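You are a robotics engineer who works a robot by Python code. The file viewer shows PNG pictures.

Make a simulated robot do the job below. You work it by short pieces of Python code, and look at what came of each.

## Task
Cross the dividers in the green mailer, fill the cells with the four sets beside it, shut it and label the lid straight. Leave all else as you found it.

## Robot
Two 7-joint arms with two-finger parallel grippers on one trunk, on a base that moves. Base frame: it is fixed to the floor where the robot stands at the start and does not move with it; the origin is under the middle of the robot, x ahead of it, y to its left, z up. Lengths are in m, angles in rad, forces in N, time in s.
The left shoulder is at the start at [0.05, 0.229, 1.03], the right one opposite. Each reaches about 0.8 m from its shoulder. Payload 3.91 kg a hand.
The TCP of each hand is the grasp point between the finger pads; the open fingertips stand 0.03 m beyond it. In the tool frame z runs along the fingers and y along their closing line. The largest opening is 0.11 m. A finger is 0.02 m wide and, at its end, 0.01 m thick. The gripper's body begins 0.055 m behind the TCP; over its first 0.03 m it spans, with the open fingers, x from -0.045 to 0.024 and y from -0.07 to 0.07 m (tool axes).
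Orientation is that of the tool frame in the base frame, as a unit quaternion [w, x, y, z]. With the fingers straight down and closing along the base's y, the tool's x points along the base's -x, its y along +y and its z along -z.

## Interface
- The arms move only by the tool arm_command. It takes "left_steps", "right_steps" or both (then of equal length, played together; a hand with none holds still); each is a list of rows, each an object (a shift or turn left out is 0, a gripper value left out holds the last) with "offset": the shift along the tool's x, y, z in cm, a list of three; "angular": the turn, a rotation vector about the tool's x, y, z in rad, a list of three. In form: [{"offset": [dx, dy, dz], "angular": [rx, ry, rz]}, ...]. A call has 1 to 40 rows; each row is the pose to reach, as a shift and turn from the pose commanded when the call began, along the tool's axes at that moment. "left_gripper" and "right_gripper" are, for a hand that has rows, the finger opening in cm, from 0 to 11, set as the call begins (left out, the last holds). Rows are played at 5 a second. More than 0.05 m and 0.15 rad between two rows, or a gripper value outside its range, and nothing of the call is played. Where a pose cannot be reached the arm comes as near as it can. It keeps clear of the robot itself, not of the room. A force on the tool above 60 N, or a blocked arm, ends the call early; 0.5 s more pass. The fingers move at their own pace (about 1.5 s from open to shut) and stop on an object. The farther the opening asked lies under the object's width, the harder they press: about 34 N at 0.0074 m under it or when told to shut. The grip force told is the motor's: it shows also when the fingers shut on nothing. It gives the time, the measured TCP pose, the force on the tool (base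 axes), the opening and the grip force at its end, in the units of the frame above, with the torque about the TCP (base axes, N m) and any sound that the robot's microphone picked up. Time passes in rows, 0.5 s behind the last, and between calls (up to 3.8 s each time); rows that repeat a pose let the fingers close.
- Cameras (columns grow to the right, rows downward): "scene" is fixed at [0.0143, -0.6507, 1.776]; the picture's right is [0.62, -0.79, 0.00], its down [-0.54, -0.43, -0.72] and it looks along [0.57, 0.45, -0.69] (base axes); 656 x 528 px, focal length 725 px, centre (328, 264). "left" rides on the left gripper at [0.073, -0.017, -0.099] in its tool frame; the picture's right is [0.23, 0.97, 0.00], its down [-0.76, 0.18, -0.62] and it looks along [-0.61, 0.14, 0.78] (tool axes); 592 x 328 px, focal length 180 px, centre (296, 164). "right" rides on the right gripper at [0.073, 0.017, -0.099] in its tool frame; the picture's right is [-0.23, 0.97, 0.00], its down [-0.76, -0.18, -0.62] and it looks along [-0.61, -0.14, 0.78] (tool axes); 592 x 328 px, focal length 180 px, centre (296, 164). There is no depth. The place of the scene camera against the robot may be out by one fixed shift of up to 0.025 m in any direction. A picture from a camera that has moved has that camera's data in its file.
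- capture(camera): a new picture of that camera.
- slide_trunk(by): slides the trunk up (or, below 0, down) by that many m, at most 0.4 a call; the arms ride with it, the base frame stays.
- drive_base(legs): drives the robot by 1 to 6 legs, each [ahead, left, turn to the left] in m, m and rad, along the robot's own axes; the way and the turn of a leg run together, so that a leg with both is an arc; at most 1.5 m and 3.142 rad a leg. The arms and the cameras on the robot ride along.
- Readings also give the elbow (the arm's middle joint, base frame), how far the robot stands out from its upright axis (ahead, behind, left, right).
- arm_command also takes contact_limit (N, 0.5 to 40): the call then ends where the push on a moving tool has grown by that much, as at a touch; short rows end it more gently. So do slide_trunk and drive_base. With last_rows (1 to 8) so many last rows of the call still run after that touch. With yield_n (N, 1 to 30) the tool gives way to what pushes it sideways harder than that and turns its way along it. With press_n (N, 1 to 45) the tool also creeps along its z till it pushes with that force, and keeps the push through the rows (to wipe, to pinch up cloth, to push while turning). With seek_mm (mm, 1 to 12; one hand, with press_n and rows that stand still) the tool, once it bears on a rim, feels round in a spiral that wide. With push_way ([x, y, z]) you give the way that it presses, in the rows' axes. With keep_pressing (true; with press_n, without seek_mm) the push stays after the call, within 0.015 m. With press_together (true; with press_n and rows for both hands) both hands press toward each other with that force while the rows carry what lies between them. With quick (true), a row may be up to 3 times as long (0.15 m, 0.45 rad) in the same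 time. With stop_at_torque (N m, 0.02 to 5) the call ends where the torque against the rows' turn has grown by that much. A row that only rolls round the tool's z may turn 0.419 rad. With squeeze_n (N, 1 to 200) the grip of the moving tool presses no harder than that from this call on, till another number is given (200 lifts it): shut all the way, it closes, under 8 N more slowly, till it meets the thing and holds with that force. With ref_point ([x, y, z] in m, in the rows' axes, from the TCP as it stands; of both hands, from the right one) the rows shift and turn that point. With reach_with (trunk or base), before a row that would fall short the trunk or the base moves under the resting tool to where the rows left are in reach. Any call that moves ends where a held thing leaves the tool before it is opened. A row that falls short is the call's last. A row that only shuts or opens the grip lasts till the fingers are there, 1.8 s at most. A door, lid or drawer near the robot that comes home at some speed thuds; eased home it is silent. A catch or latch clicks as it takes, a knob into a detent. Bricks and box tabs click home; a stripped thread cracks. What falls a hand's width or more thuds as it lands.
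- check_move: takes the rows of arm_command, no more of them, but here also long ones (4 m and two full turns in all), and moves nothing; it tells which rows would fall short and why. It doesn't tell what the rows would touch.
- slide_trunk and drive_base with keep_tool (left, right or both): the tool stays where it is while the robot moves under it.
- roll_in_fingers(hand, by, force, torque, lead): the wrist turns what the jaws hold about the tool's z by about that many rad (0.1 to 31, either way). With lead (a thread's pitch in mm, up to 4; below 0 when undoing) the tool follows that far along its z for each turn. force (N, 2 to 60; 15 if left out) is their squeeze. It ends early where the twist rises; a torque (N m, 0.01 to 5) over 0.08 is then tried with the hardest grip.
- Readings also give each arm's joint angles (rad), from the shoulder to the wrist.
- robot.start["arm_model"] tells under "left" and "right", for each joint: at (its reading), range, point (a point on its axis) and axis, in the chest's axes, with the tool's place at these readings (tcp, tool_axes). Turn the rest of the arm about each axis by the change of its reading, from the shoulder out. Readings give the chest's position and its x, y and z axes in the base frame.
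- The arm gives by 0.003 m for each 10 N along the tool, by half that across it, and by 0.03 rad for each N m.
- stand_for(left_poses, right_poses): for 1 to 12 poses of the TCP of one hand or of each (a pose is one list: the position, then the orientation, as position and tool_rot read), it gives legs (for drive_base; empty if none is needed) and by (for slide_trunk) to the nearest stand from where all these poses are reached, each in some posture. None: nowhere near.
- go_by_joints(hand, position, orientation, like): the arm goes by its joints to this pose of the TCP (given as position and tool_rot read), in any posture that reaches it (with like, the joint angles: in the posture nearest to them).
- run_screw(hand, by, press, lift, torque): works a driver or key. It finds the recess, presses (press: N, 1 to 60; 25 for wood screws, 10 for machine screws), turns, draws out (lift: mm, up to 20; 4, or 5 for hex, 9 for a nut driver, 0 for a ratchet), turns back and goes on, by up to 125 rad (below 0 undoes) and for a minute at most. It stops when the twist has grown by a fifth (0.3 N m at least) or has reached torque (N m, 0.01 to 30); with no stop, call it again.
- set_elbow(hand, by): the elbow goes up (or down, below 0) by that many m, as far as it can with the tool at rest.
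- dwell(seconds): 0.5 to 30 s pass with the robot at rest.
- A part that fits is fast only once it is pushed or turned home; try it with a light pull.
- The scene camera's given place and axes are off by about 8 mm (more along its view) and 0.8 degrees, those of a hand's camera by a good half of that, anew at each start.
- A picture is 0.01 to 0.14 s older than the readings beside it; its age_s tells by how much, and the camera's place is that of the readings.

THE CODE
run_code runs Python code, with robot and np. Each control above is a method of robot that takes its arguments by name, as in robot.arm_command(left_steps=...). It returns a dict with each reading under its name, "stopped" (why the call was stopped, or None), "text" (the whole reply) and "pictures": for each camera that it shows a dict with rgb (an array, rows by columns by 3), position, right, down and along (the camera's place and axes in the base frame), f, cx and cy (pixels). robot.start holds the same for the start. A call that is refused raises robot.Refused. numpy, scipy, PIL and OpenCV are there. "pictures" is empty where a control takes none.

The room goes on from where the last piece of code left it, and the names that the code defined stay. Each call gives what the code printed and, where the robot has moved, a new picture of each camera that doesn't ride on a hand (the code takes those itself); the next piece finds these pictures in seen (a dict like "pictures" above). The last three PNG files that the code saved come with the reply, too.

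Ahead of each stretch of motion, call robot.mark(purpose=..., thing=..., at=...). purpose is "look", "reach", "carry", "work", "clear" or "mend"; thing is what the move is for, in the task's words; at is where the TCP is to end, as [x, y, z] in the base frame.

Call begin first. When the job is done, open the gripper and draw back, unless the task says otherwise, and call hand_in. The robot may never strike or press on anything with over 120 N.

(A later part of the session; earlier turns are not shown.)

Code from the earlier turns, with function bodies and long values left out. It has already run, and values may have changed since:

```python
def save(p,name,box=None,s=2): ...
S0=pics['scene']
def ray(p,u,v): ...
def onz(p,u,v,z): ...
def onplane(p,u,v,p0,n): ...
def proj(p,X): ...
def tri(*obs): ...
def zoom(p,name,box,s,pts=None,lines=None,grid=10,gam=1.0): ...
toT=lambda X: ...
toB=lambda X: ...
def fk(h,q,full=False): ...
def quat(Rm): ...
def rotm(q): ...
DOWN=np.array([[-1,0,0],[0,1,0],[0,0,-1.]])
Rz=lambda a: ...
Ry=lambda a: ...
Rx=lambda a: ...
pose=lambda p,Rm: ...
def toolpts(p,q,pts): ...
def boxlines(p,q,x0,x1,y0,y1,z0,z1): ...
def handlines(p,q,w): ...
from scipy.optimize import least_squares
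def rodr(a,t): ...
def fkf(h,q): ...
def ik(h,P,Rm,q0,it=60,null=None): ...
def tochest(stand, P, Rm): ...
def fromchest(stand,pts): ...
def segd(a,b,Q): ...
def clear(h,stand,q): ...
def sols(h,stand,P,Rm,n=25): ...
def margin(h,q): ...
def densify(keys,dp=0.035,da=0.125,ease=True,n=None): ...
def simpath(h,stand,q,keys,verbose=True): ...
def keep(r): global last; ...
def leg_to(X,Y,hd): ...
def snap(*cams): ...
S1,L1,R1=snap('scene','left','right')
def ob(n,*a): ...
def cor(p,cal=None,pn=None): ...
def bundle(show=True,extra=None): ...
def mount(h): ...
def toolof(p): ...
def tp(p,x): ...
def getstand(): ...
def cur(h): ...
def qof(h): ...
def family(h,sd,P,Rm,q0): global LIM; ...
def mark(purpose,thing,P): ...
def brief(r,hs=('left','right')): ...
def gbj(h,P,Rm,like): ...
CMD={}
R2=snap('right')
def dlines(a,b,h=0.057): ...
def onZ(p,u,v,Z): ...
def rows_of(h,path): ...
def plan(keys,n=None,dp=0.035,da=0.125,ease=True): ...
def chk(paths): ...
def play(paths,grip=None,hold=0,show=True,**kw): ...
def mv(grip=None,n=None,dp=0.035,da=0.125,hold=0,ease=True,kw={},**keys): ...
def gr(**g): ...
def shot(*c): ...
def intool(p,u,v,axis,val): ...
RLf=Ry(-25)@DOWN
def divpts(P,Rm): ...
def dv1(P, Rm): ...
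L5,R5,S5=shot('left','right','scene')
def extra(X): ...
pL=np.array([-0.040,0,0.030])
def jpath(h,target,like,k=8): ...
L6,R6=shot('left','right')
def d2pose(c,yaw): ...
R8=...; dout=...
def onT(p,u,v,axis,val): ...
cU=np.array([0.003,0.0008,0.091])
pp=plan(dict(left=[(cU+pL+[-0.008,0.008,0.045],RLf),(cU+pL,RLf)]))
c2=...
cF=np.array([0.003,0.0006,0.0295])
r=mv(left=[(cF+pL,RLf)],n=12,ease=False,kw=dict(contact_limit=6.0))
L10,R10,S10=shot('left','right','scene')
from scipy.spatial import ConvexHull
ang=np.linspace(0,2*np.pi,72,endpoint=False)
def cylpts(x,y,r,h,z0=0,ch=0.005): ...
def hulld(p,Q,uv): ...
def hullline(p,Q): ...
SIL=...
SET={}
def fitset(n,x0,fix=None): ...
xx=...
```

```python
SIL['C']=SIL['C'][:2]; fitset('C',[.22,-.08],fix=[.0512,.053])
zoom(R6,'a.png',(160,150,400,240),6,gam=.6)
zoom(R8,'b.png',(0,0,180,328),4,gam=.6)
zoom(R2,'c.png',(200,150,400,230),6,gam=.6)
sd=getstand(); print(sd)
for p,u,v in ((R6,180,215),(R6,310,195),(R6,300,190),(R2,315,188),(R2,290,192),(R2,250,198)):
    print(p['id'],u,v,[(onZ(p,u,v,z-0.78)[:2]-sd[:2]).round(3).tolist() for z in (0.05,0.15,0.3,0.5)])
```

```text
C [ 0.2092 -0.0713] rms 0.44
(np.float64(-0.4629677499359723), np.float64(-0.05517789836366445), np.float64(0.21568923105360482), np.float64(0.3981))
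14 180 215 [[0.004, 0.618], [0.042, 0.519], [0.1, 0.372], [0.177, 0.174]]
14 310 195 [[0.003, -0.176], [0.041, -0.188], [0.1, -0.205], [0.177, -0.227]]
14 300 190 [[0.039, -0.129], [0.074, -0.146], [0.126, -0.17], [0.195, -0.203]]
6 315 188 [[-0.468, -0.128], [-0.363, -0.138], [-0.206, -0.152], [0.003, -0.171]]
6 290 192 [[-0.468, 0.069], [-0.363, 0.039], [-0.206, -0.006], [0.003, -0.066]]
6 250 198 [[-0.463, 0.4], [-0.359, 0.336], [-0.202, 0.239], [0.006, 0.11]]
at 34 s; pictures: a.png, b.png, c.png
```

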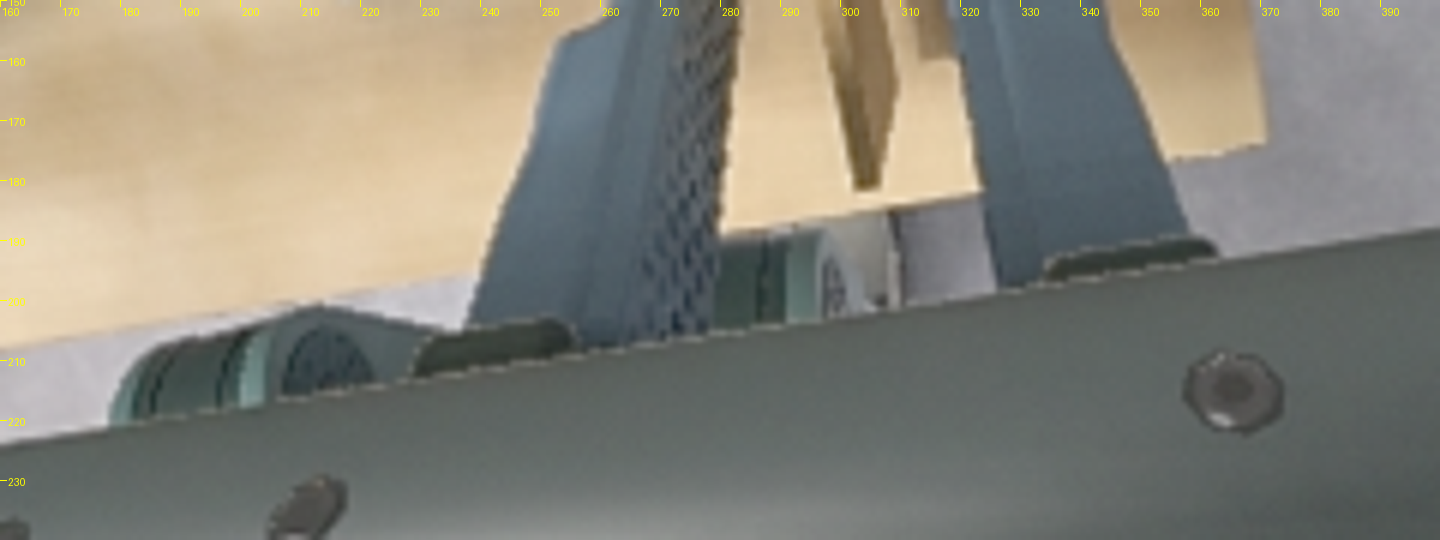

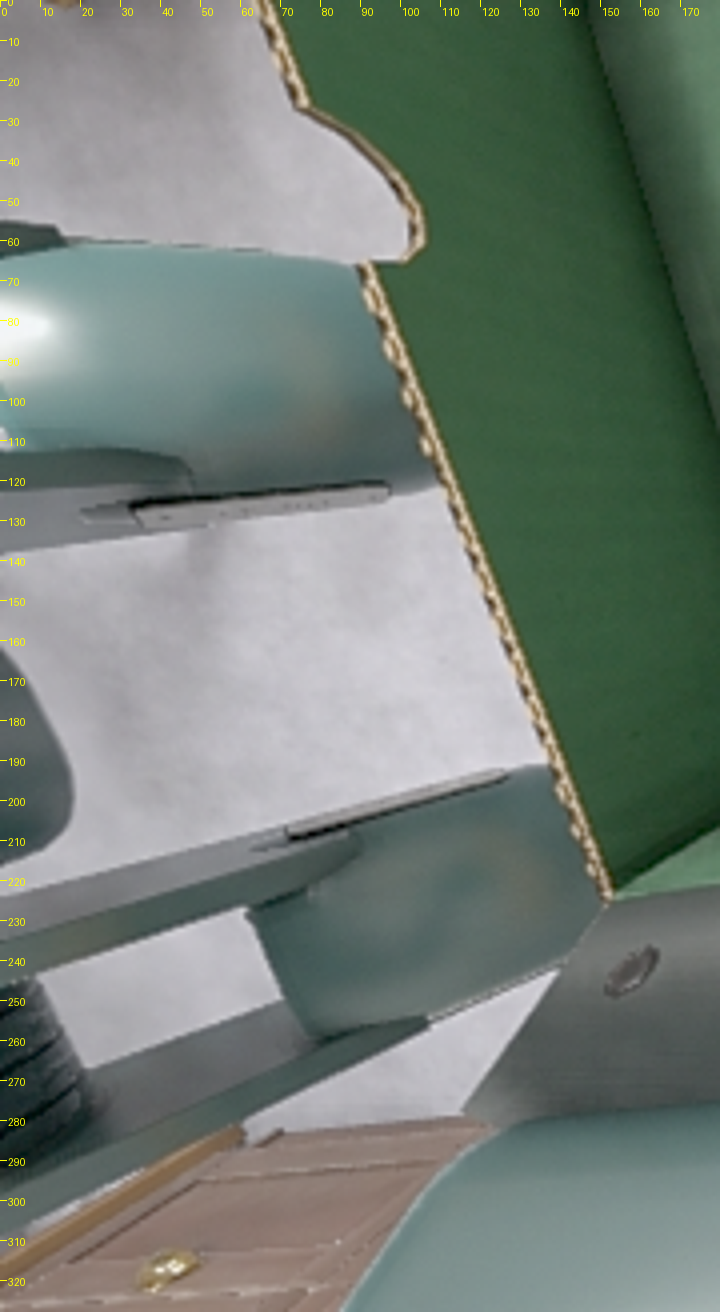

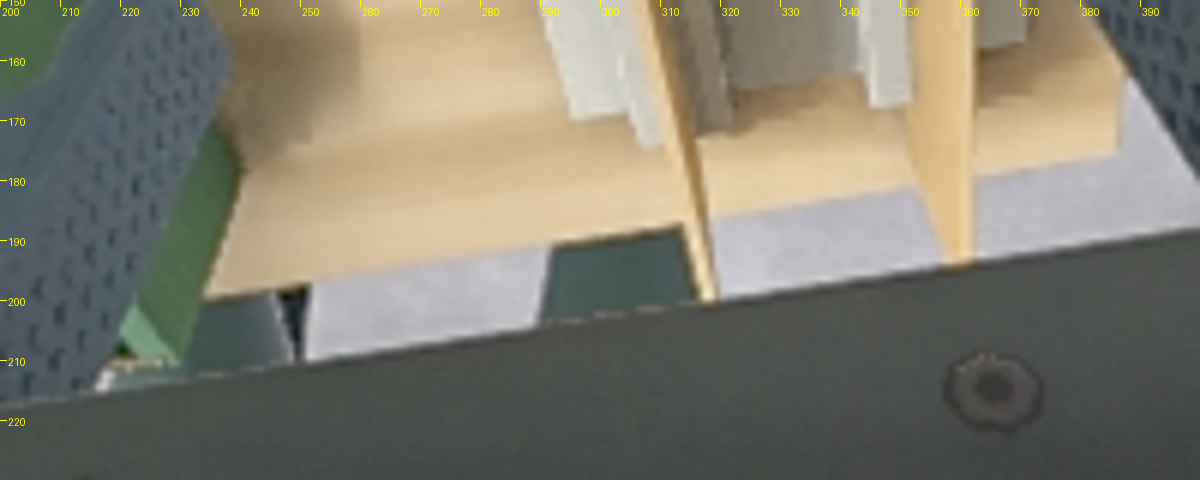

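```python
def grid3(xs,ys,zs): return np.array([[x,y,z] for x in xs for y in ys for z in zs])
ls=lambda a,b,s=0.006:np.linspace(a,b,max(2,int(abs(b-a)/s)+1))
def wingw(z): # wing width at height z on the upright lid
    s=z-0.068
    return 0.06*np.sqrt(max(0,1-(1-min(s/0.075,1))**2)) if s<0.20 else 0.06*max(0,(0.222-s)/0.022)
LID=np.array([[0.1125,y,z] for z in ls(.068,.29) for y in ls(-.117-wingw(z),.117+wingw(z))]+[[0.1125,y,z] for z in ls(.29,.353) for y in ls(-.115,.115)])
BOX=np.vstack([grid3(ls(-.113,.113),[-.129,-.12,.12,.129],ls(0,.067,.01)),grid3([-.1125,.1125],ls(-.129,.129),ls(0,.067,.01))])
CROSS=np.vstack([grid3(ls(-.102,.108),[0.0005],ls(0,.058,.01)),grid3([.003],ls(-.112,.112),ls(0,.058,.01))])
OBST={'lid':LID,'box':BOX,'cross':CROSS,'rack':grid3(ls(-.11,.05,.01),ls(-.35,-.23,.01),[.025]),'disp':np.vstack([grid3(ls(.168,.28,.008),ls(.265,.383,.008),[.03,.072]),grid3(ls(.135,.17),ls(.285,.365),[.072])]),'wall':grid3([.315],ls(-.6,.6,.02),ls(0,.5,.02))}
for n in SET: OBST[n]=cylpts(*SET[n],.0512,.053)
def handboxes(h,w):
    s=1 if h=='right' else -1; a=w/2
    B=[(-.024,.024,-.056,.056,-.102,-.055),(-.046,-.02,-.017,.017,-.115,-.062),(.066,.104,s*.02-.018,s*.02+.018,-.128,-.092),(.02,.08,s*.012-.012,s*.012+.012,-.125,-.105)]
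    for g in (1,-1):
        for (t,z0,z1,xw) in ((.0105,.008,.03,.01),(.016,-.04,.008,.011),(.017,-.07,-.04,.013)):
            y=sorted([g*a,g*(a+t)]); B.append((-xw,xw,y[0],y[1],z0,z1))
    return np.array(B)
def handdist(h,P,Rm,w,Q):
    q=(Q-P)@Rm; d=9
    for b in handboxes(h,w):
        e=np.maximum(np.maximum(b[0::2]-q,q-b[1::2]),0); d=min(d,np.linalg.norm(e,axis=1).min())
    zc=np.clip(q[:,2],-.15,-.10); d=min(d,np.hypot(np.maximum(np.hypot(q[:,0],q[:,1])-.043,0),q[:,2]-zc).min())
    d=min(d,np.linalg.norm(q-[0,0,-.19],axis=1).min()-.055)
    return d
def clearance(paths,w,skip=(),held=None):
    for h,p in paths.items():
        out={}
        for n,Q in OBST.items():
            if n in skip: continue
            ds=[handdist(h,P,Rm,w[h] if isinstance(w,dict) else w,Q) for P,Rm in p]; i=int(np.argmin(ds))
            if ds[i]<0.05: out[n]=(round(ds[i]*1000,1),i+1)
        print(h,'clear mm(row):',{k:(float(v[0]),v[1]) for k,v in out.items()})
lean=lambda yaw,t=8:Rz(yaw)@Ry(-t)@DOWN
def setgrasp(xy,Rm,z0=0.0,zc=0.043):
    # pad contact point 0.019 m ahead of the TCP lies on the set's axis at height zc
    return np.array([xy[0],xy[1],z0+zc])-Rm[:,2]*0.019
RA=lean(-42); RD=lean(0)
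GA=setgrasp(SET['A'],RA); GD=setgrasp(SET['D'],RD); UPv=np.array([0,0,1.])
still=lambda n:{h:[CMD[h]]*n for h in ('left','right')}
p1=plan(dict(left=[(CMD['left'][0]+[-.012,0,.055],CMD['left'][1]),(np.array([-.07,.13,.145]),lean(-20,16)),(GA+UPv*.055,RA)],
             right=[(CMD['right'][0]+[0,-.02,.06],CMD['right'][1]),(np.array([0.0,-.22,.145]),lean(-60,0)@Ry(10)),(np.array([0.08,-.285,.135]),lean(-15,4)),(GD+UPv*.055,RD)]))
p0=still(3); pp={h:p0[h]+p1[h] for h in p1}
chk(pp); clearance(p1,.11)
```

```text
check 21 rows: every row is in reach
left clear mm(row): {'box': (39.7, 6), 'cross': (20.9, 1), 'A': (34.1, 18)}
right clear mm(row): {'lid': (34.4, 16), 'box': (10.7, 1), 'D': (34.1, 18)}
at 34 s; pictures: scene
```

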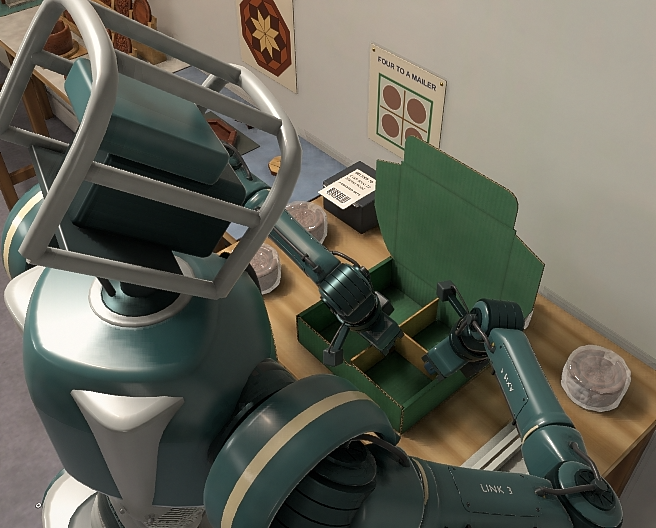

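```python
mark('reach','sets',GA)
play(pp,{'left':11,'right':11})
L11,R11,S11=shot('left','right','scene')
zoom(cor(L11),'a.png',(170,0,430,220),5,lines=hullline(cor(L11),cylpts(*SET['A'],.0512,.053)))
zoom(cor(R11),'b.png',(150,0,592,230),3.3,grid=20,lines=hullline(cor(R11),cylpts(*SET['D'],.0512,.053))+hullline(cor(R11),cylpts(*SET['C'],.0512,.053)))
zoom(cor(S11),'c.png',(280,230,520,440),6,gam=.7,lines=dout(c2,90,.224)+dout([.003,0.0005,.03],0,.21,True))
```

```text
left dP mm [-0.2 -1.1  0.9] dR [ 0.002 -0.002 -0.001]
right dP mm [ 2.5 -0.7 -1.2] dR [ 0.004 -0.001 -0.002]
t 41.0 stopped: None
left P [-0.0743  0.3083  0.1177] z [ 0.105 -0.091 -0.99 ] x [-0.735  0.663 -0.139] F [-0.2 -0.4  0. ] T [ 0.    0.03 -0.01] w 0.1097 ff 0.1 
    q [ 1.41  1.39 -1.71  1.98  1.44 -1.18 -0.13] elb [-0.34  0.48  0.38]
right P [ 0.1902 -0.2756  0.1156] z [ 0.14   0.003 -0.99 ] x [-0.99   0.002 -0.14 ] F [0.7 0.6 0.3] T [ 0.01 -0.05 -0.02] w 0.1096 ff 0.1 
    q [ 1.35  0.36 -1.41  0.75 -1.82  1.35 -2.74] elb [-0.12 -0.37  0.34]
  >> left joints allow a turn about the tool's z of: [2.793, -3.142]
  >> right joints allow a turn about the tool's z of: [5.76, -0.175]
chestZ 0.3982
at 41 s; pictures: scene, a.png, b.png, c.png
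```

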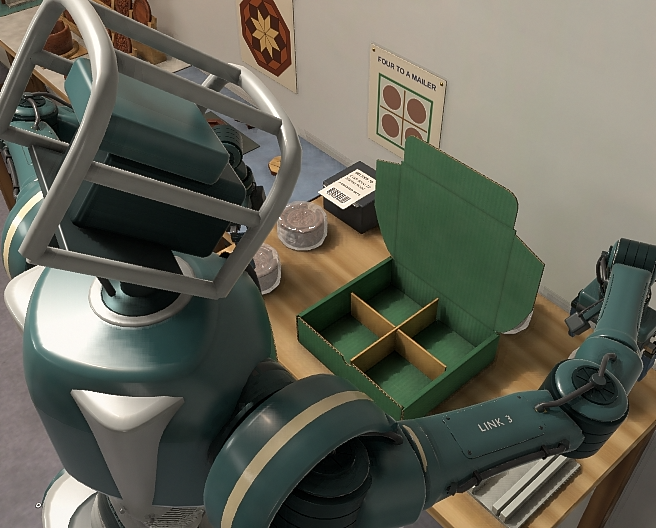

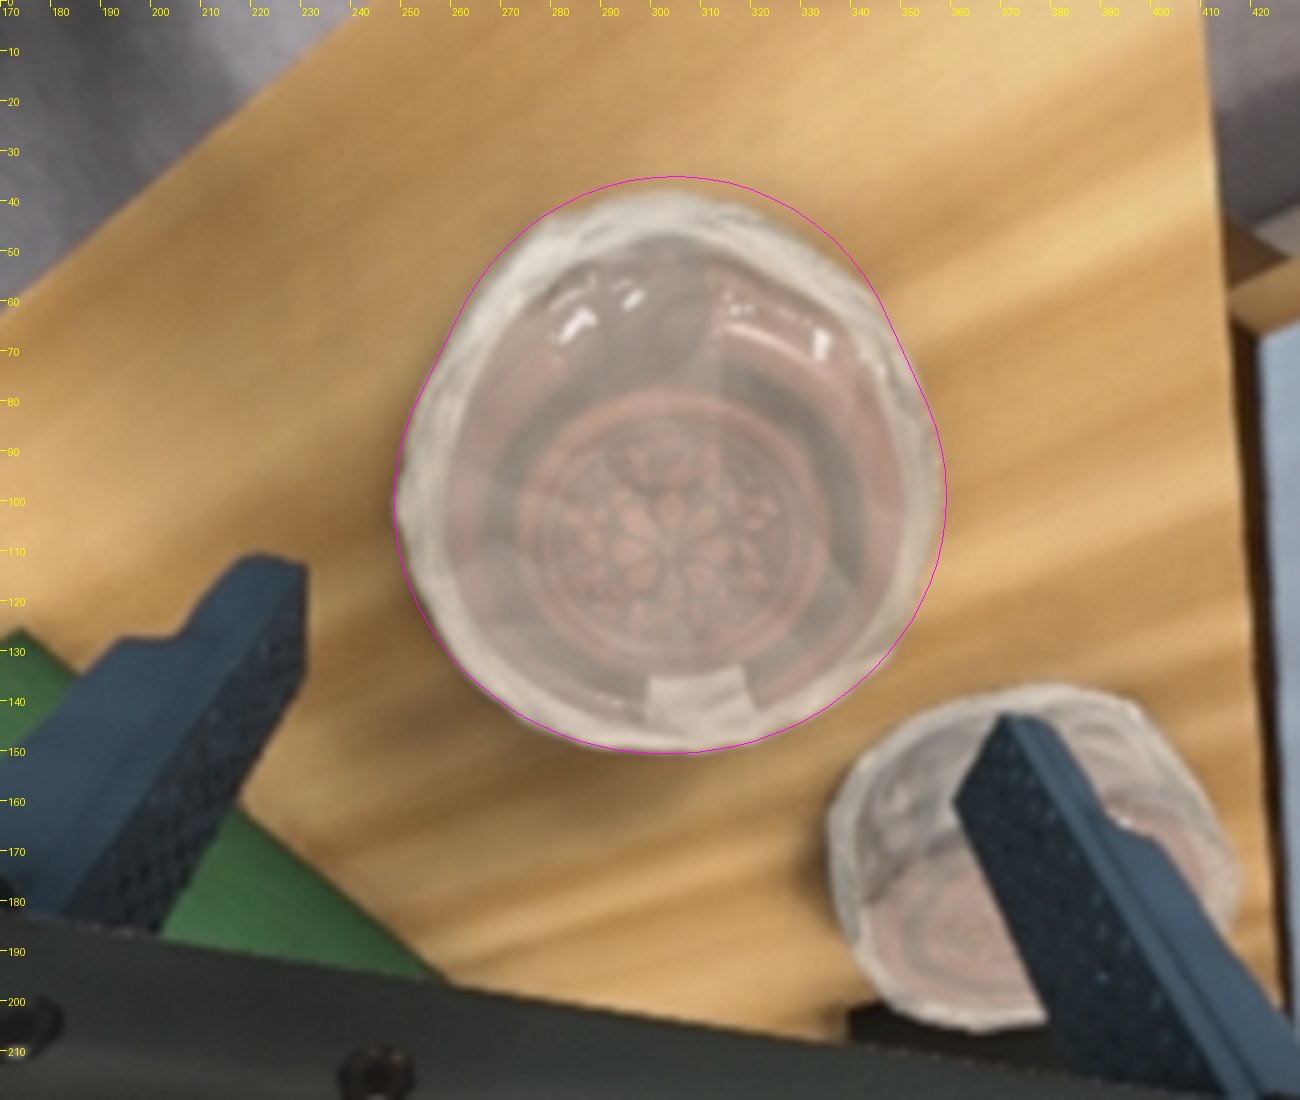

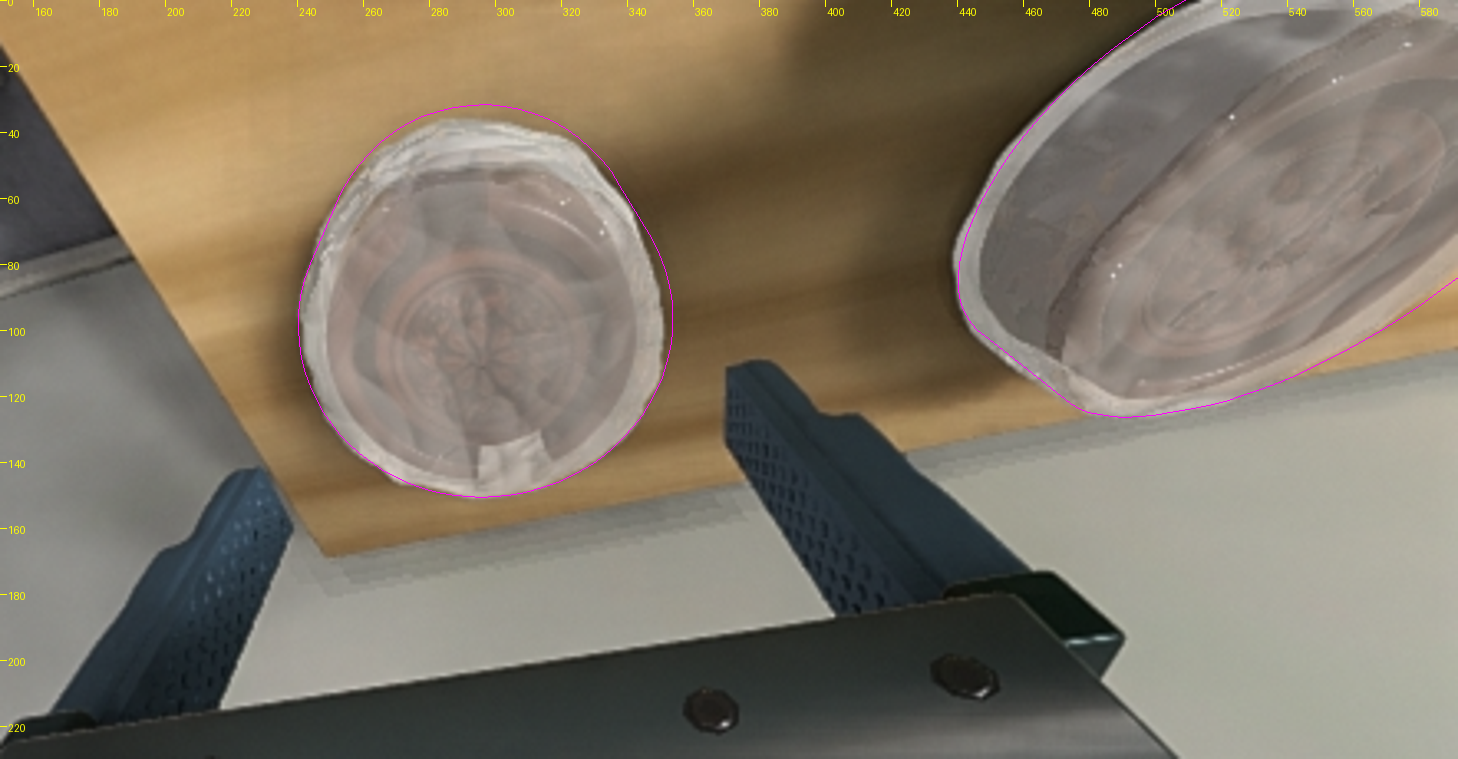

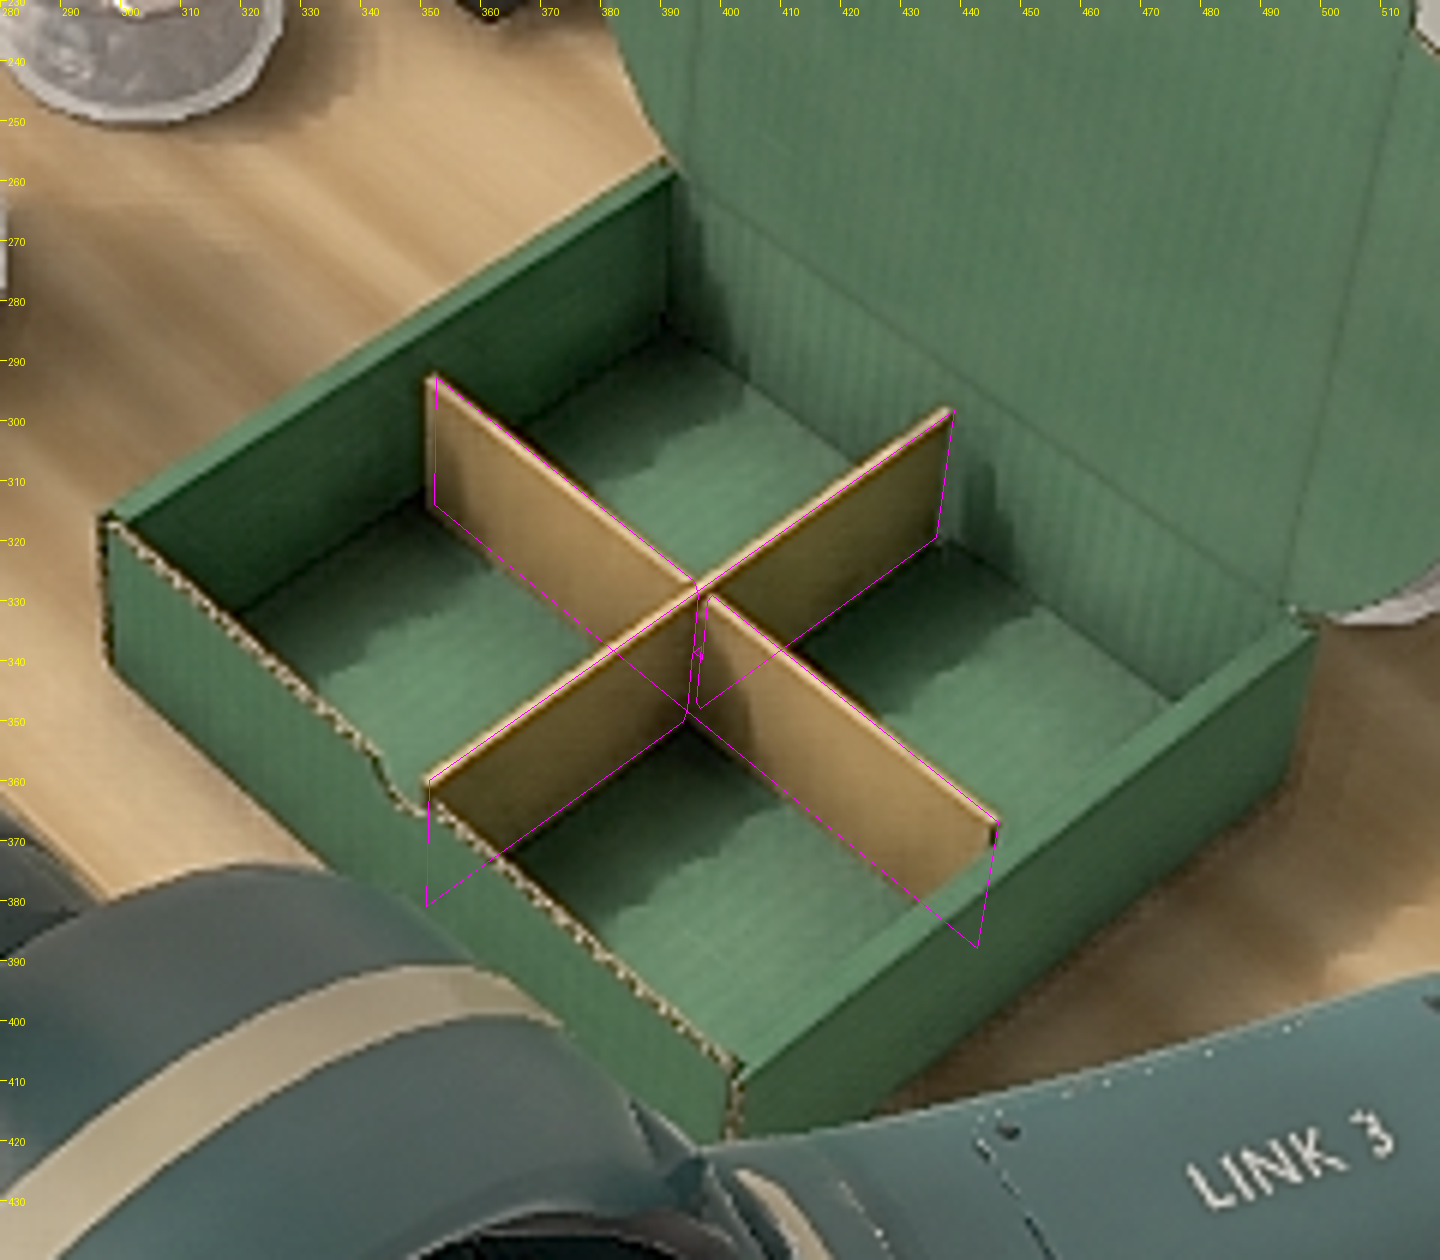

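```python
SIL['A'].append((L11,[(248.6,100),(254,78),(266,57),(279,44.4),(304,37.4),(326,45.6),(346,63),(357,86),(358.6,104),(348,132),(326,147),(302,151),(274,144),(256,125)]))
SIL['D'].append((R11,[(240.9,100),(247,69.7),(262.1,48.5),(292.4,36),(322.7,41.5),(343.9,66.7),(351.2,100),(343.9,127.3),(319.7,145.5),(295.5,151.2),(266.7,143.9),(247,124.2)]))
SIL['C'].append((R11,[(438.5,78.8),(453,47),(480.3,19.7),(509,0),(443.9,101.5),(480.3,125.8),(513.6,122.7),(574.2,97)]))
for n in 'ADC': fitset(n,list(SET[n])+[.05,.053])
for n,p in (('A',L11),('D',R11)):
    s=least_squares(lambda x:hulld(cor(p),cylpts(*x,.053),SIL[n][-1][1]),list(SET[n])+[.05],x_scale=.01); h=p['cam']
    P,Rm=toolof(p); print(n,s.x,'pic pose',toT(P),'CMD',CMD[h][0],'read',cur(h)[0],'rel',s.x[:2]-toT(P)[:2]-CMD[h][1][:2,2]*.019)
print(onZ(L11,303.3,109.5,.047),onZ(R11,296,110,.047),toT(tri((cor(L11),303.3,109.5),(cor(S0),253.5,260.5))[0]))
```

```text
A [-0.0718  0.307   0.051   0.0534] rms 1.01
D [ 0.1916 -0.2753  0.0516  0.0519] rms 0.84
C [ 0.2095 -0.0729  0.0511  0.0535] rms 0.8
A [-0.0709  0.3065  0.0513] pic pose [-0.074   0.3081  0.1168] CMD [-0.0741  0.3094  0.1168] read [-0.0743  0.3083  0.1177] rel [0.0011 0.0001]
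D [ 0.1915 -0.2758  0.0509] pic pose [ 0.1901 -0.2765  0.1148] CMD [ 0.1877 -0.2749  0.1168] read [ 0.1902 -0.2756  0.1156] rel [-0.0013  0.0007]
[-0.0729  0.308   0.047 ] [ 0.1913 -0.2765  0.047 ] [-0.073   0.3081  0.0474]
at 41 s; pictures: none, as the robot has not moved
```

```python
CMD['right']=(np.array([0.1898,-0.2758,0.1156]),CMD['right'][1]); CMD['left']=(np.array([-0.0741,0.3086,0.1171]),CMD['left'][1])
SET['A']=np.array([-0.0718,0.3072]); SET['D']=np.array([0.1913,-0.276])
GA=setgrasp(SET['A'],RA); GD=setgrasp(SET['D'],RD)
mv(left=[(GA,RA)],right=[(GD,RD)],n=5)
gr(left=0,right=0)
L12,R12=shot('left','right')
zoom(cor(L12),'a.png',(150,0,450,230),4,grid=20,lines=hullline(cor(L12),cylpts(*SET['A'],.0512,.053)))
zoom(cor(R12),'b.png',(150,0,450,230),4,grid=20,lines=hullline(cor(R12),cylpts(*SET['D'],.0512,.053)))
```

```text
left dP mm [-0.4 -1.5  0.9] dR [ 0.001 -0.004 -0.001]
right dP mm [-0.4 -0.9 -0.4] dR [ 0.004 -0.001 -0.002]
t 42.5 stopped: None
left P [-0.0742  0.3075  0.0627] z [ 0.107 -0.092 -0.99 ] x [-0.735  0.663 -0.141] F [-0.3  0.1 -0.8] T [-0.02  0.03 -0.01] w 0.1097 ff 0.2 
    q [ 1.36  1.33 -1.82  1.91  1.37 -1.02 -0.12] elb [-0.33  0.47  0.38]
right P [ 0.1883 -0.2769  0.0614] z [ 0.14   0.003 -0.99 ] x [-0.99   0.002 -0.14 ] F [0.6 0.6 0.7] T [-0.01 -0.03 -0.01] w 0.1096 ff 0.0 
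    q [ 1.27  0.3  -1.43  0.64 -1.83  1.24 -2.79] elb [-0.12 -0.36  0.31]
  >> left joints allow a turn about the tool's z of: [2.793, -3.142]
  >> right joints allow a turn about the tool's z of: [5.76, -0.175]
chestZ 0.3979
left dP mm [-0.4 -1.5  1. ] dR [ 0.001 -0.004 -0.001]
right dP mm [-0.5 -1.1 -0.4] dR [ 0.004 -0.001 -0.002]
t 43.5 stopped: None
left P [-0.0742  0.3074  0.0628] z [ 0.107 -0.092 -0.99 ] x [-0.735  0.663 -0.141] F [0.1 0.  0.3] T [ 0.01 -0.01  0.  ] w 0.1003 ff 33.2 
    q [ 1.36  1.33 -1.82  1.91  1.37 -1.02 -0.12] elb [-0.33  0.47  0.38]
right P [ 0.1881 -0.2771  0.0614] z [ 0.14   0.003 -0.99 ] x [-0.99   0.002 -0.14 ] F [ 0.5 -0.   1. ] T [ 0.    0.   -0.02] w 0.1 ff 34.0 
    q [ 1.27  0.3  -1.43  0.64 -1.83  1.24 -2.79] elb [-0.12 -0.36  0.31]
  >> left_mean force: [0.05, -0.04, 0.28]
  >> right_mean force: [0.33, -0.04, 0.0]
  >> left joints allow a turn about the tool's z of: [2.793, -3.142]
  >> right joints allow a turn about the tool's z of: [5.76, -0.175]
chestZ 0.3979
at 44 s; pictures: scene, a.png, b.png
```

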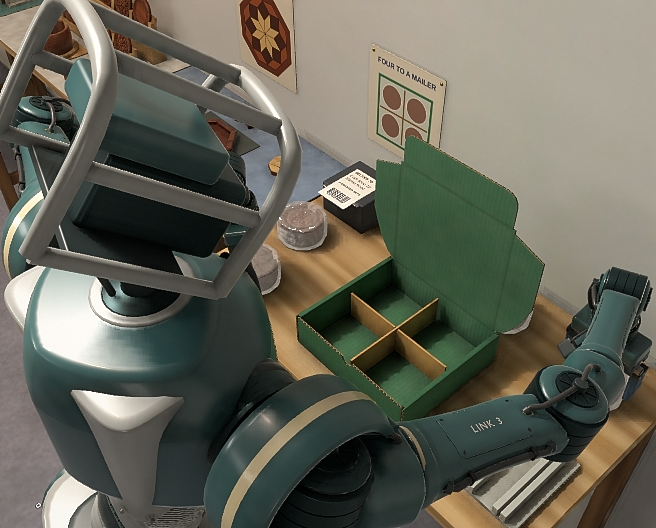

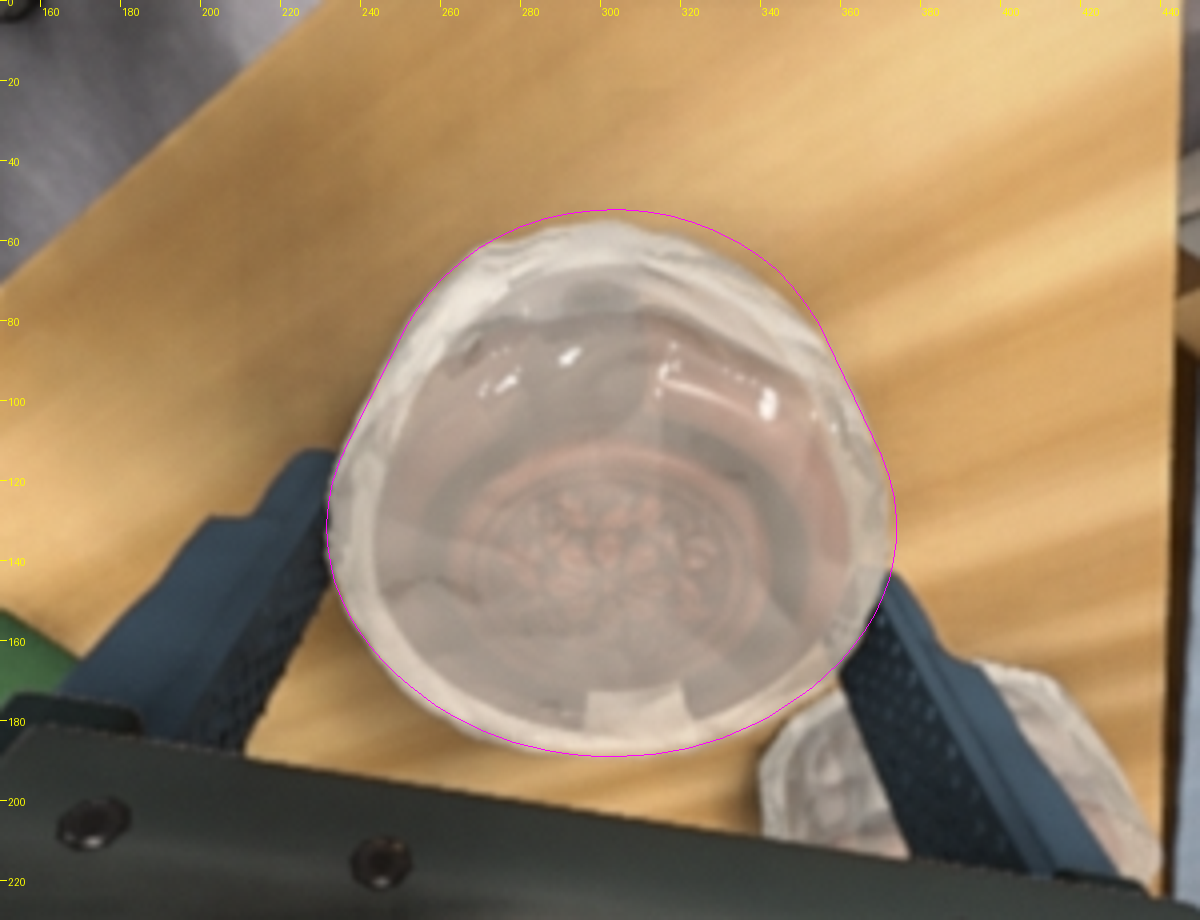

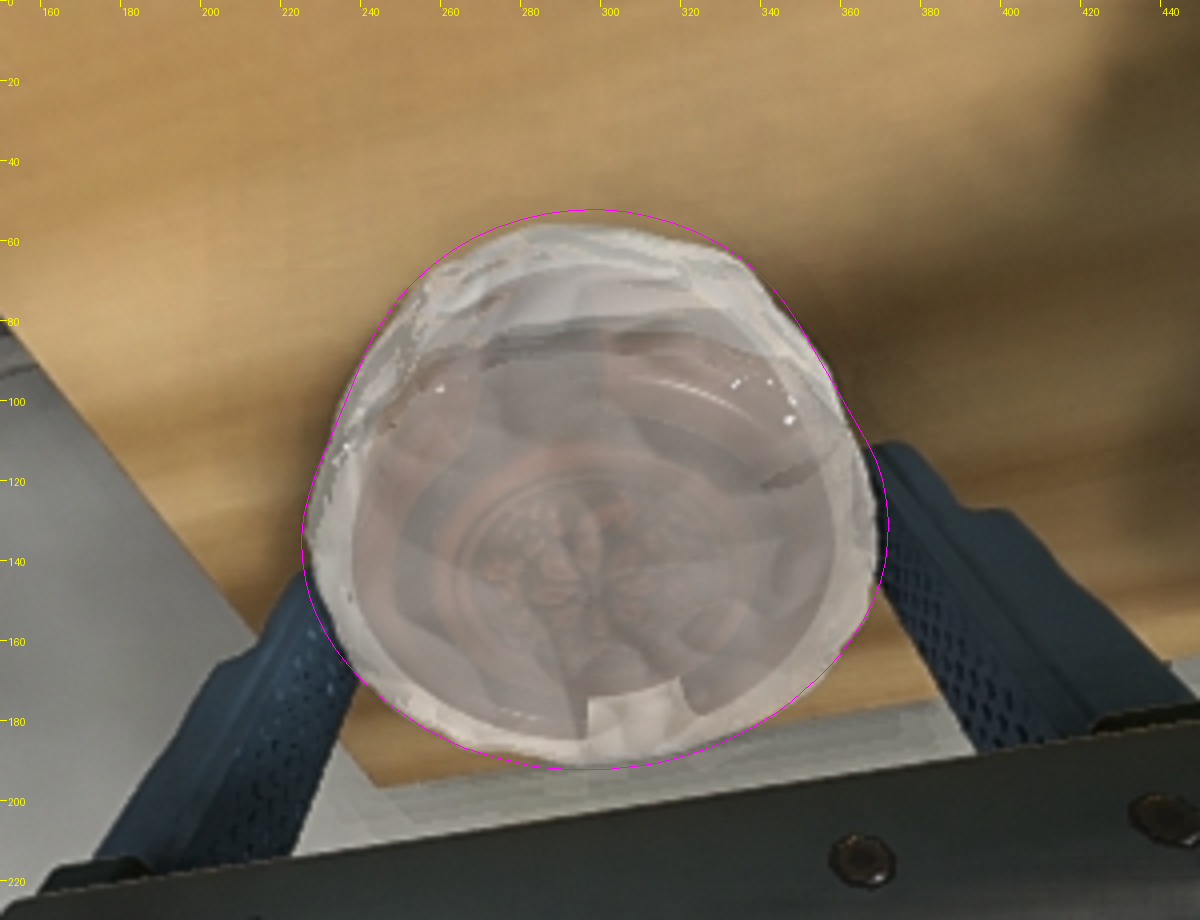

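```python
CMD['left']=(CMD['left'][0]+[-.0003,-.001,.0005],CMD['left'][1]); CMD['right']=(CMD['right'][0]+[-.0003,-.0006,-.0003],CMD['right'][1])
sp=lambda x,y,z,Rm:(setgrasp((x,y),Rm,z),Rm)
RC=lean(-42)
def heldclear(path,skip):
    out={}
    for n,Q in OBST.items():
        if n in skip: continue
        ds=[]
        for P,Rm in path:
            c=P+Rm[:,2]*.019-[0,0,.043]; q=Q-c
            ds.append(np.hypot(np.maximum(np.hypot(q[:,0],q[:,1])-.051,0),np.maximum(np.maximum(-q[:,2],q[:,2]-.053),0)).min())
        i=int(np.argmin(ds))
        if ds[i]<.04: out[n]=(float(round(ds[i]*1000,1)),i+1)
    print('  held:',out)
cRL=(0.057,0.0585)
pp=plan(dict(left=[sp(-.0718,.305,.045,RA),sp(-.05,.24,.088,RA),sp(.035,.085,.09,RC),sp(.055,.059,.078,RC),sp(*cRL,.066,RC)],
             right=[sp(.188,-.277,.045,RD),sp(.12,-.29,.088,lean(-8)),sp(.02,-.27,.09,lean(-35))]))
chk(pp); clearance(pp,.101,skip='AD'); heldclear(pp['left'],'A'); heldclear(pp['right'],'D')
clearance({'left':[sp(*cRL,z,RC) for z in (.05,.03,.01,.003)]},.101,skip='AD');clearance({'left':[sp(*cRL,z,RC) for z in (.05,.03,.01,.003)]},.106,skip='AD')
```

```text
check 12 rows: every row is in reach
left clear mm(row): {'lid': (4.3, 12), 'box': (31.7, 12), 'cross': (39.4, 12), 'B': (48.5, 1)}
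right clear mm(row): {'lid': (42.1, 5)}
  held: {'lid': (4.5, 12), 'box': (4.5, 12), 'cross': (8.5, 12)}
  held: {}
left clear mm(row): {'lid': (4.1, 1), 'box': (3.6, 4), 'cross': (1.9, 4)}
left clear mm(row): {'lid': (2.6, 1), 'box': (1.9, 4), 'cross': (0.0, 4)}
at 44 s; pictures: scene
```

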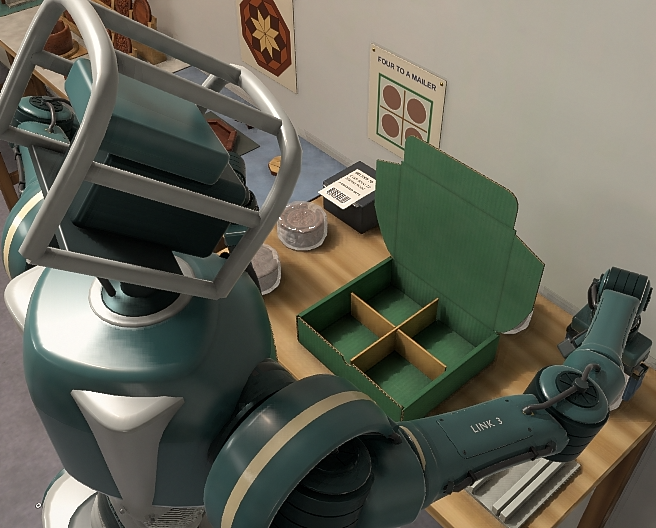

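```python
RC=lean(-41)
pp=plan(dict(left=[sp(-.0718,.305,.045,RA),sp(-.05,.24,.088,RA),sp(.035,.085,.09,RC),sp(.055,.059,.078,RC),sp(*cRL,.066,RC)],
             right=[sp(.188,-.277,.045,RD),sp(.12,-.29,.088,lean(-8)),sp(.02,-.27,.09,lean(-35))]))
mark('carry','set',sp(*cRL,.003,RC)[0])
play(pp)
L13,R13,S13=shot('left','right','scene')
def cyl_lines(p,x,y,z0,r=.051,h=.053): return hullline(cor(p),cylpts(x,y,r,h,z0))
zoom(cor(L13),'a.png',(100,0,500,230),3.5,grid=20,lines=cyl_lines(L13,*cRL,.066)+dout(c2,90,.224)+dout([.003,0.0005,.03],0,.21,True))
zoom(cor(S13),'b.png',(280,170,520,400),6,gam=.7,lines=cyl_lines(S13,*cRL,.066))
```

```text
left dP mm [-0.4  1.7 -0.7] dR [ 0.    -0.003 -0.   ]
right dP mm [0.1 2.  1.3] dR [-0.001  0.003  0.001]
t 46.4 stopped: None
left P [0.0546 0.062  0.1271] z [ 0.108 -0.091 -0.99 ] x [-0.747  0.65  -0.141] F [-0.4  1.  -1.9] T [ 0.03 -0.01  0.  ] w 0.1003 ff 34.2 
    q [ 1.48  0.54 -1.7   1.55  1.45 -1.26  0.3 ] elb [-0.14  0.32  0.37]
right P [ 0.0179 -0.2665  0.1531] z [ 0.111 -0.081 -0.991] x [-0.812  0.567 -0.137] F [-0.2  0.5 -1.3] T [-0.    0.01 -0.02] w 0.1 ff 33.5 
    q [ 1.31  0.8  -1.41  1.79 -1.89  1.6  -1.55] elb [-0.18 -0.49  0.34]
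  >> left joints allow a turn about the tool's z of: [3.316, -2.618]
  >> right joints allow a turn about the tool's z of: [4.712, -1.396]
chestZ 0.3959
at 46 s; pictures: scene, a.png, b.png
```

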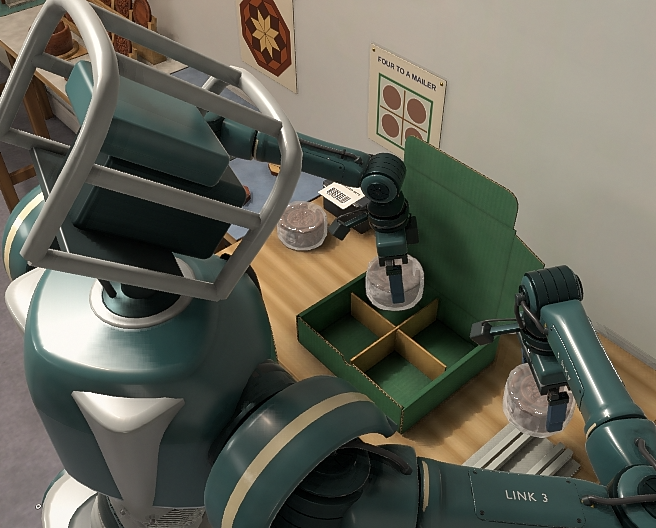

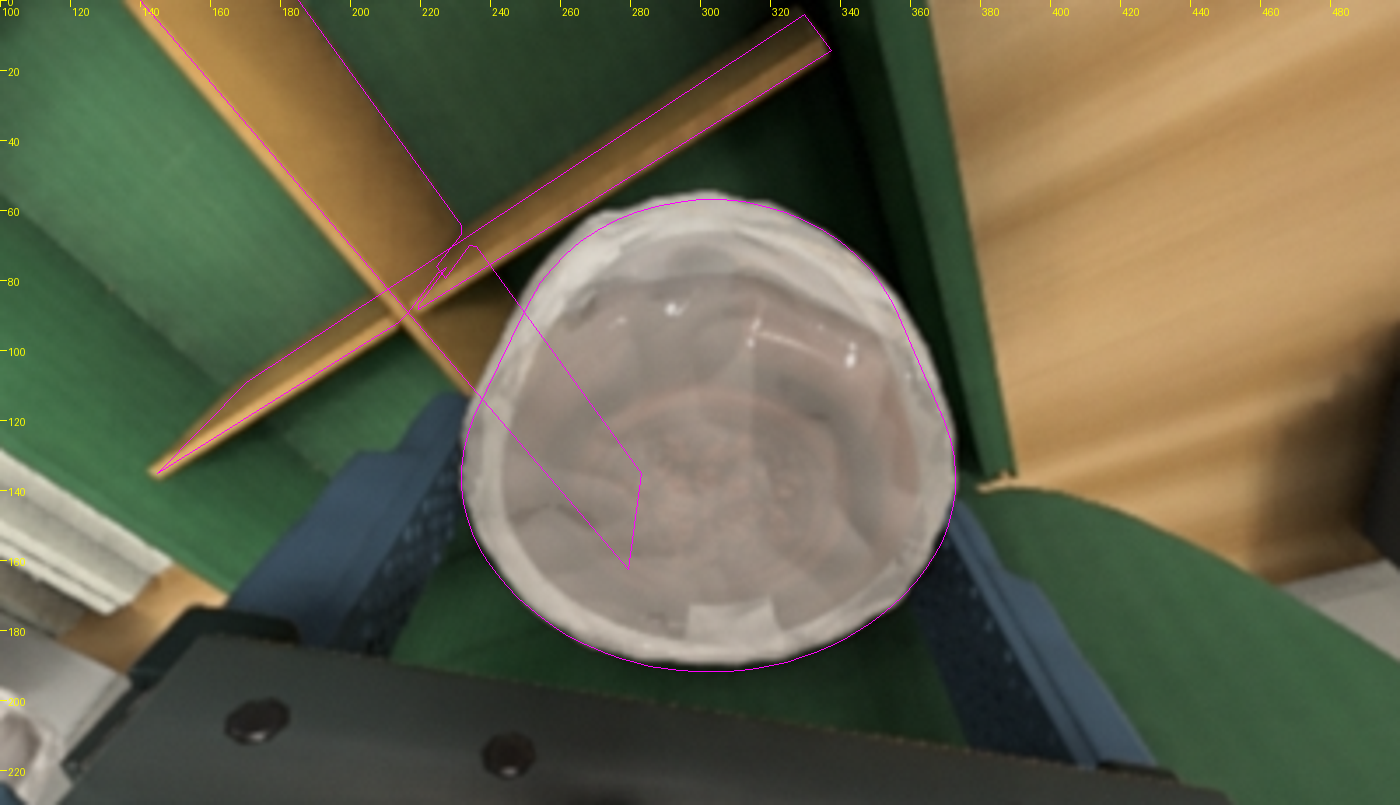

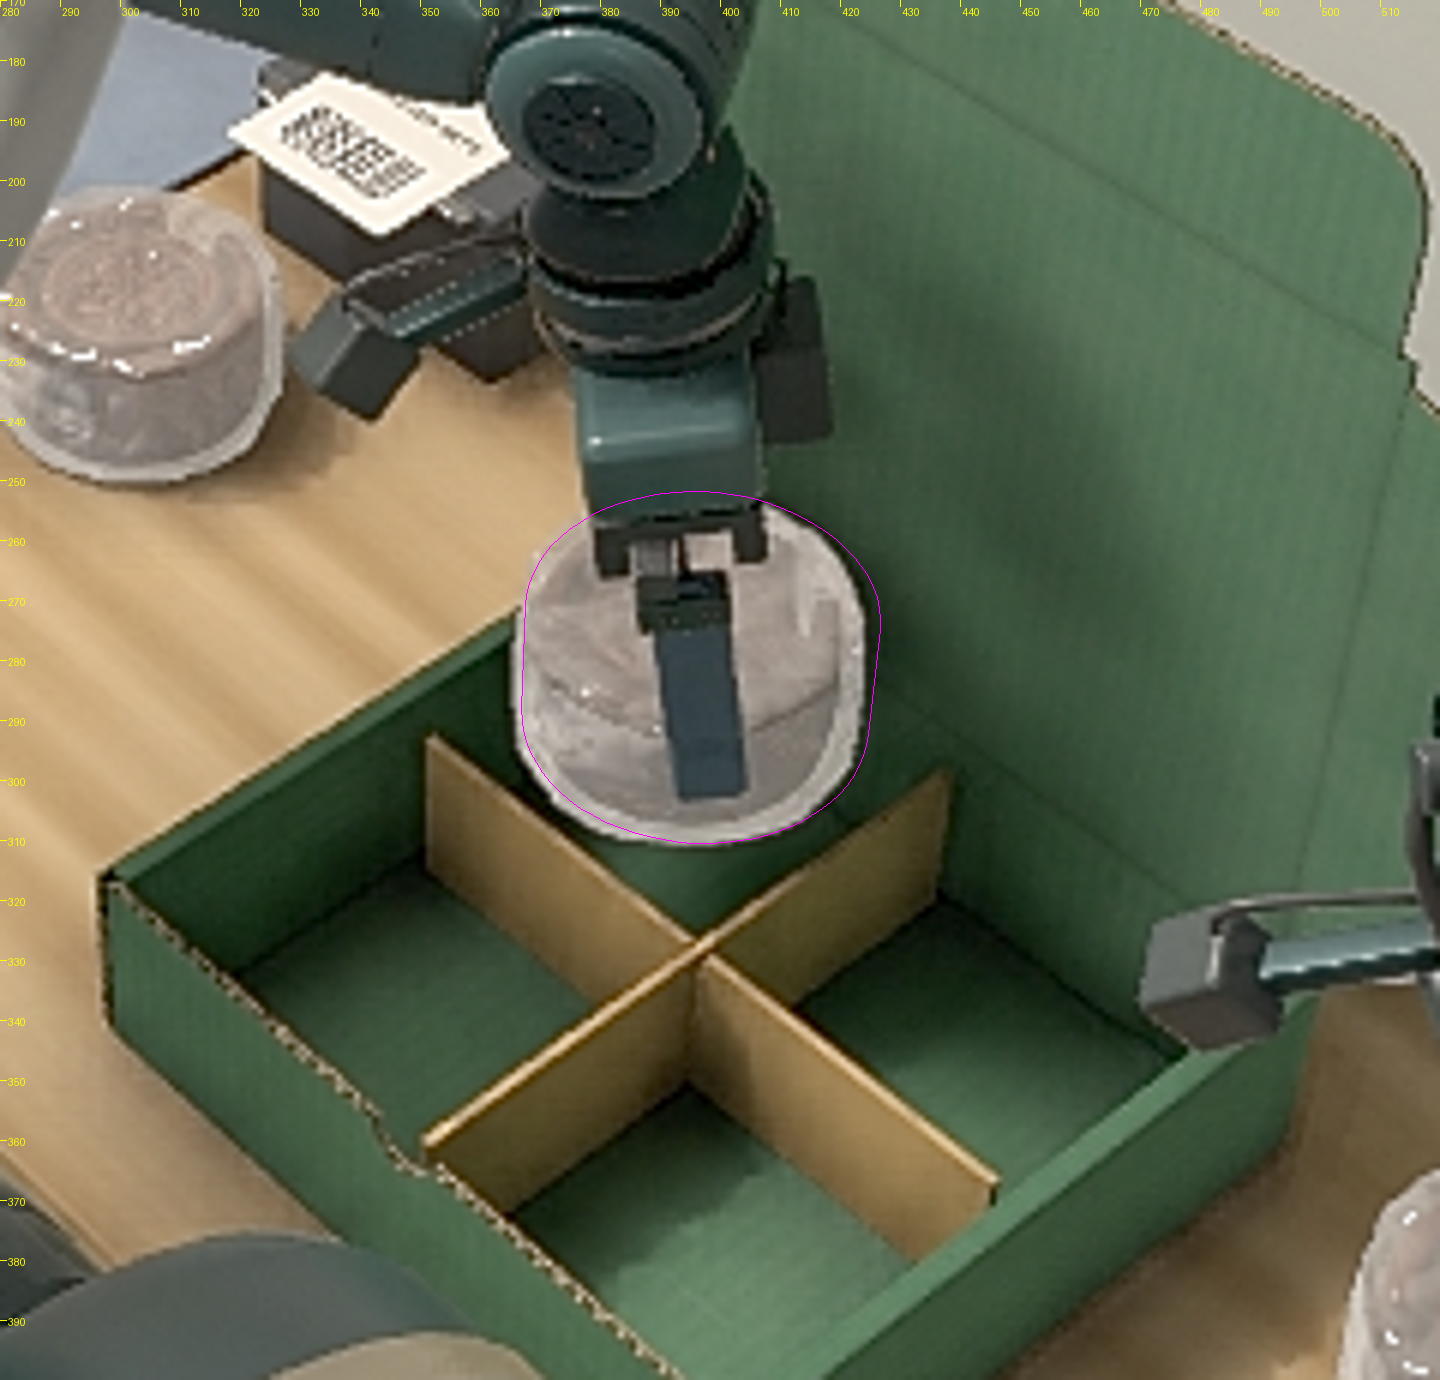

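```python
CMD['left']=(CMD['left'][0]+[-.0012,.0016,0],CMD['left'][1])
r=mv(left=[sp(*cRL,.061,RC),sp(*cRL,.000,RC)],n=10,ease=False,kw=dict(contact_limit=4.0))
print('set bottom',cur('left')[0]+RC[:,2]*.019-[0,0,.043])
L14,S14=shot('left','scene')
zoom(cor(L14),'a.png',(100,0,500,230),3.5,grid=20,lines=dout(c2,90,.224)+dout([.003,0.0005,.03],0,.21,True))
zoom(cor(S14),'b.png',(280,170,520,400),6,gam=.7)
```

```text
left resync
left dP mm [2.8 0.  3.5] dR [ 0.    -0.003 -0.   ]
t 49.8 stopped: stopped in row 10 (left hand): the force on the tool changed by as much as was asked; the commanded pose now lies on the row's line, as far along as the tool got
left P [0.0578 0.0603 0.0653] z [ 0.108 -0.091 -0.99 ] x [-0.747  0.65  -0.141] F [ 0.6  0.3 -2. ] T [-0.   -0.04  0.  ] w 0.1003 ff 33.9 
    q [ 1.37  0.5  -1.72  1.45  1.37 -1.17  0.28] elb [-0.14  0.31  0.34]
  >> left joints allow a turn about the tool's z of: [3.142, -2.793]
  >> stopped in row 10 (left hand): the force on the tool changed by as much as was asked; the commanded pose now lies on the row's line, as far along as the tool got
chestZ 0.3958
set bottom [0.0598 0.0585 0.0035]
at 50 s; pictures: scene, a.png, b.png
```

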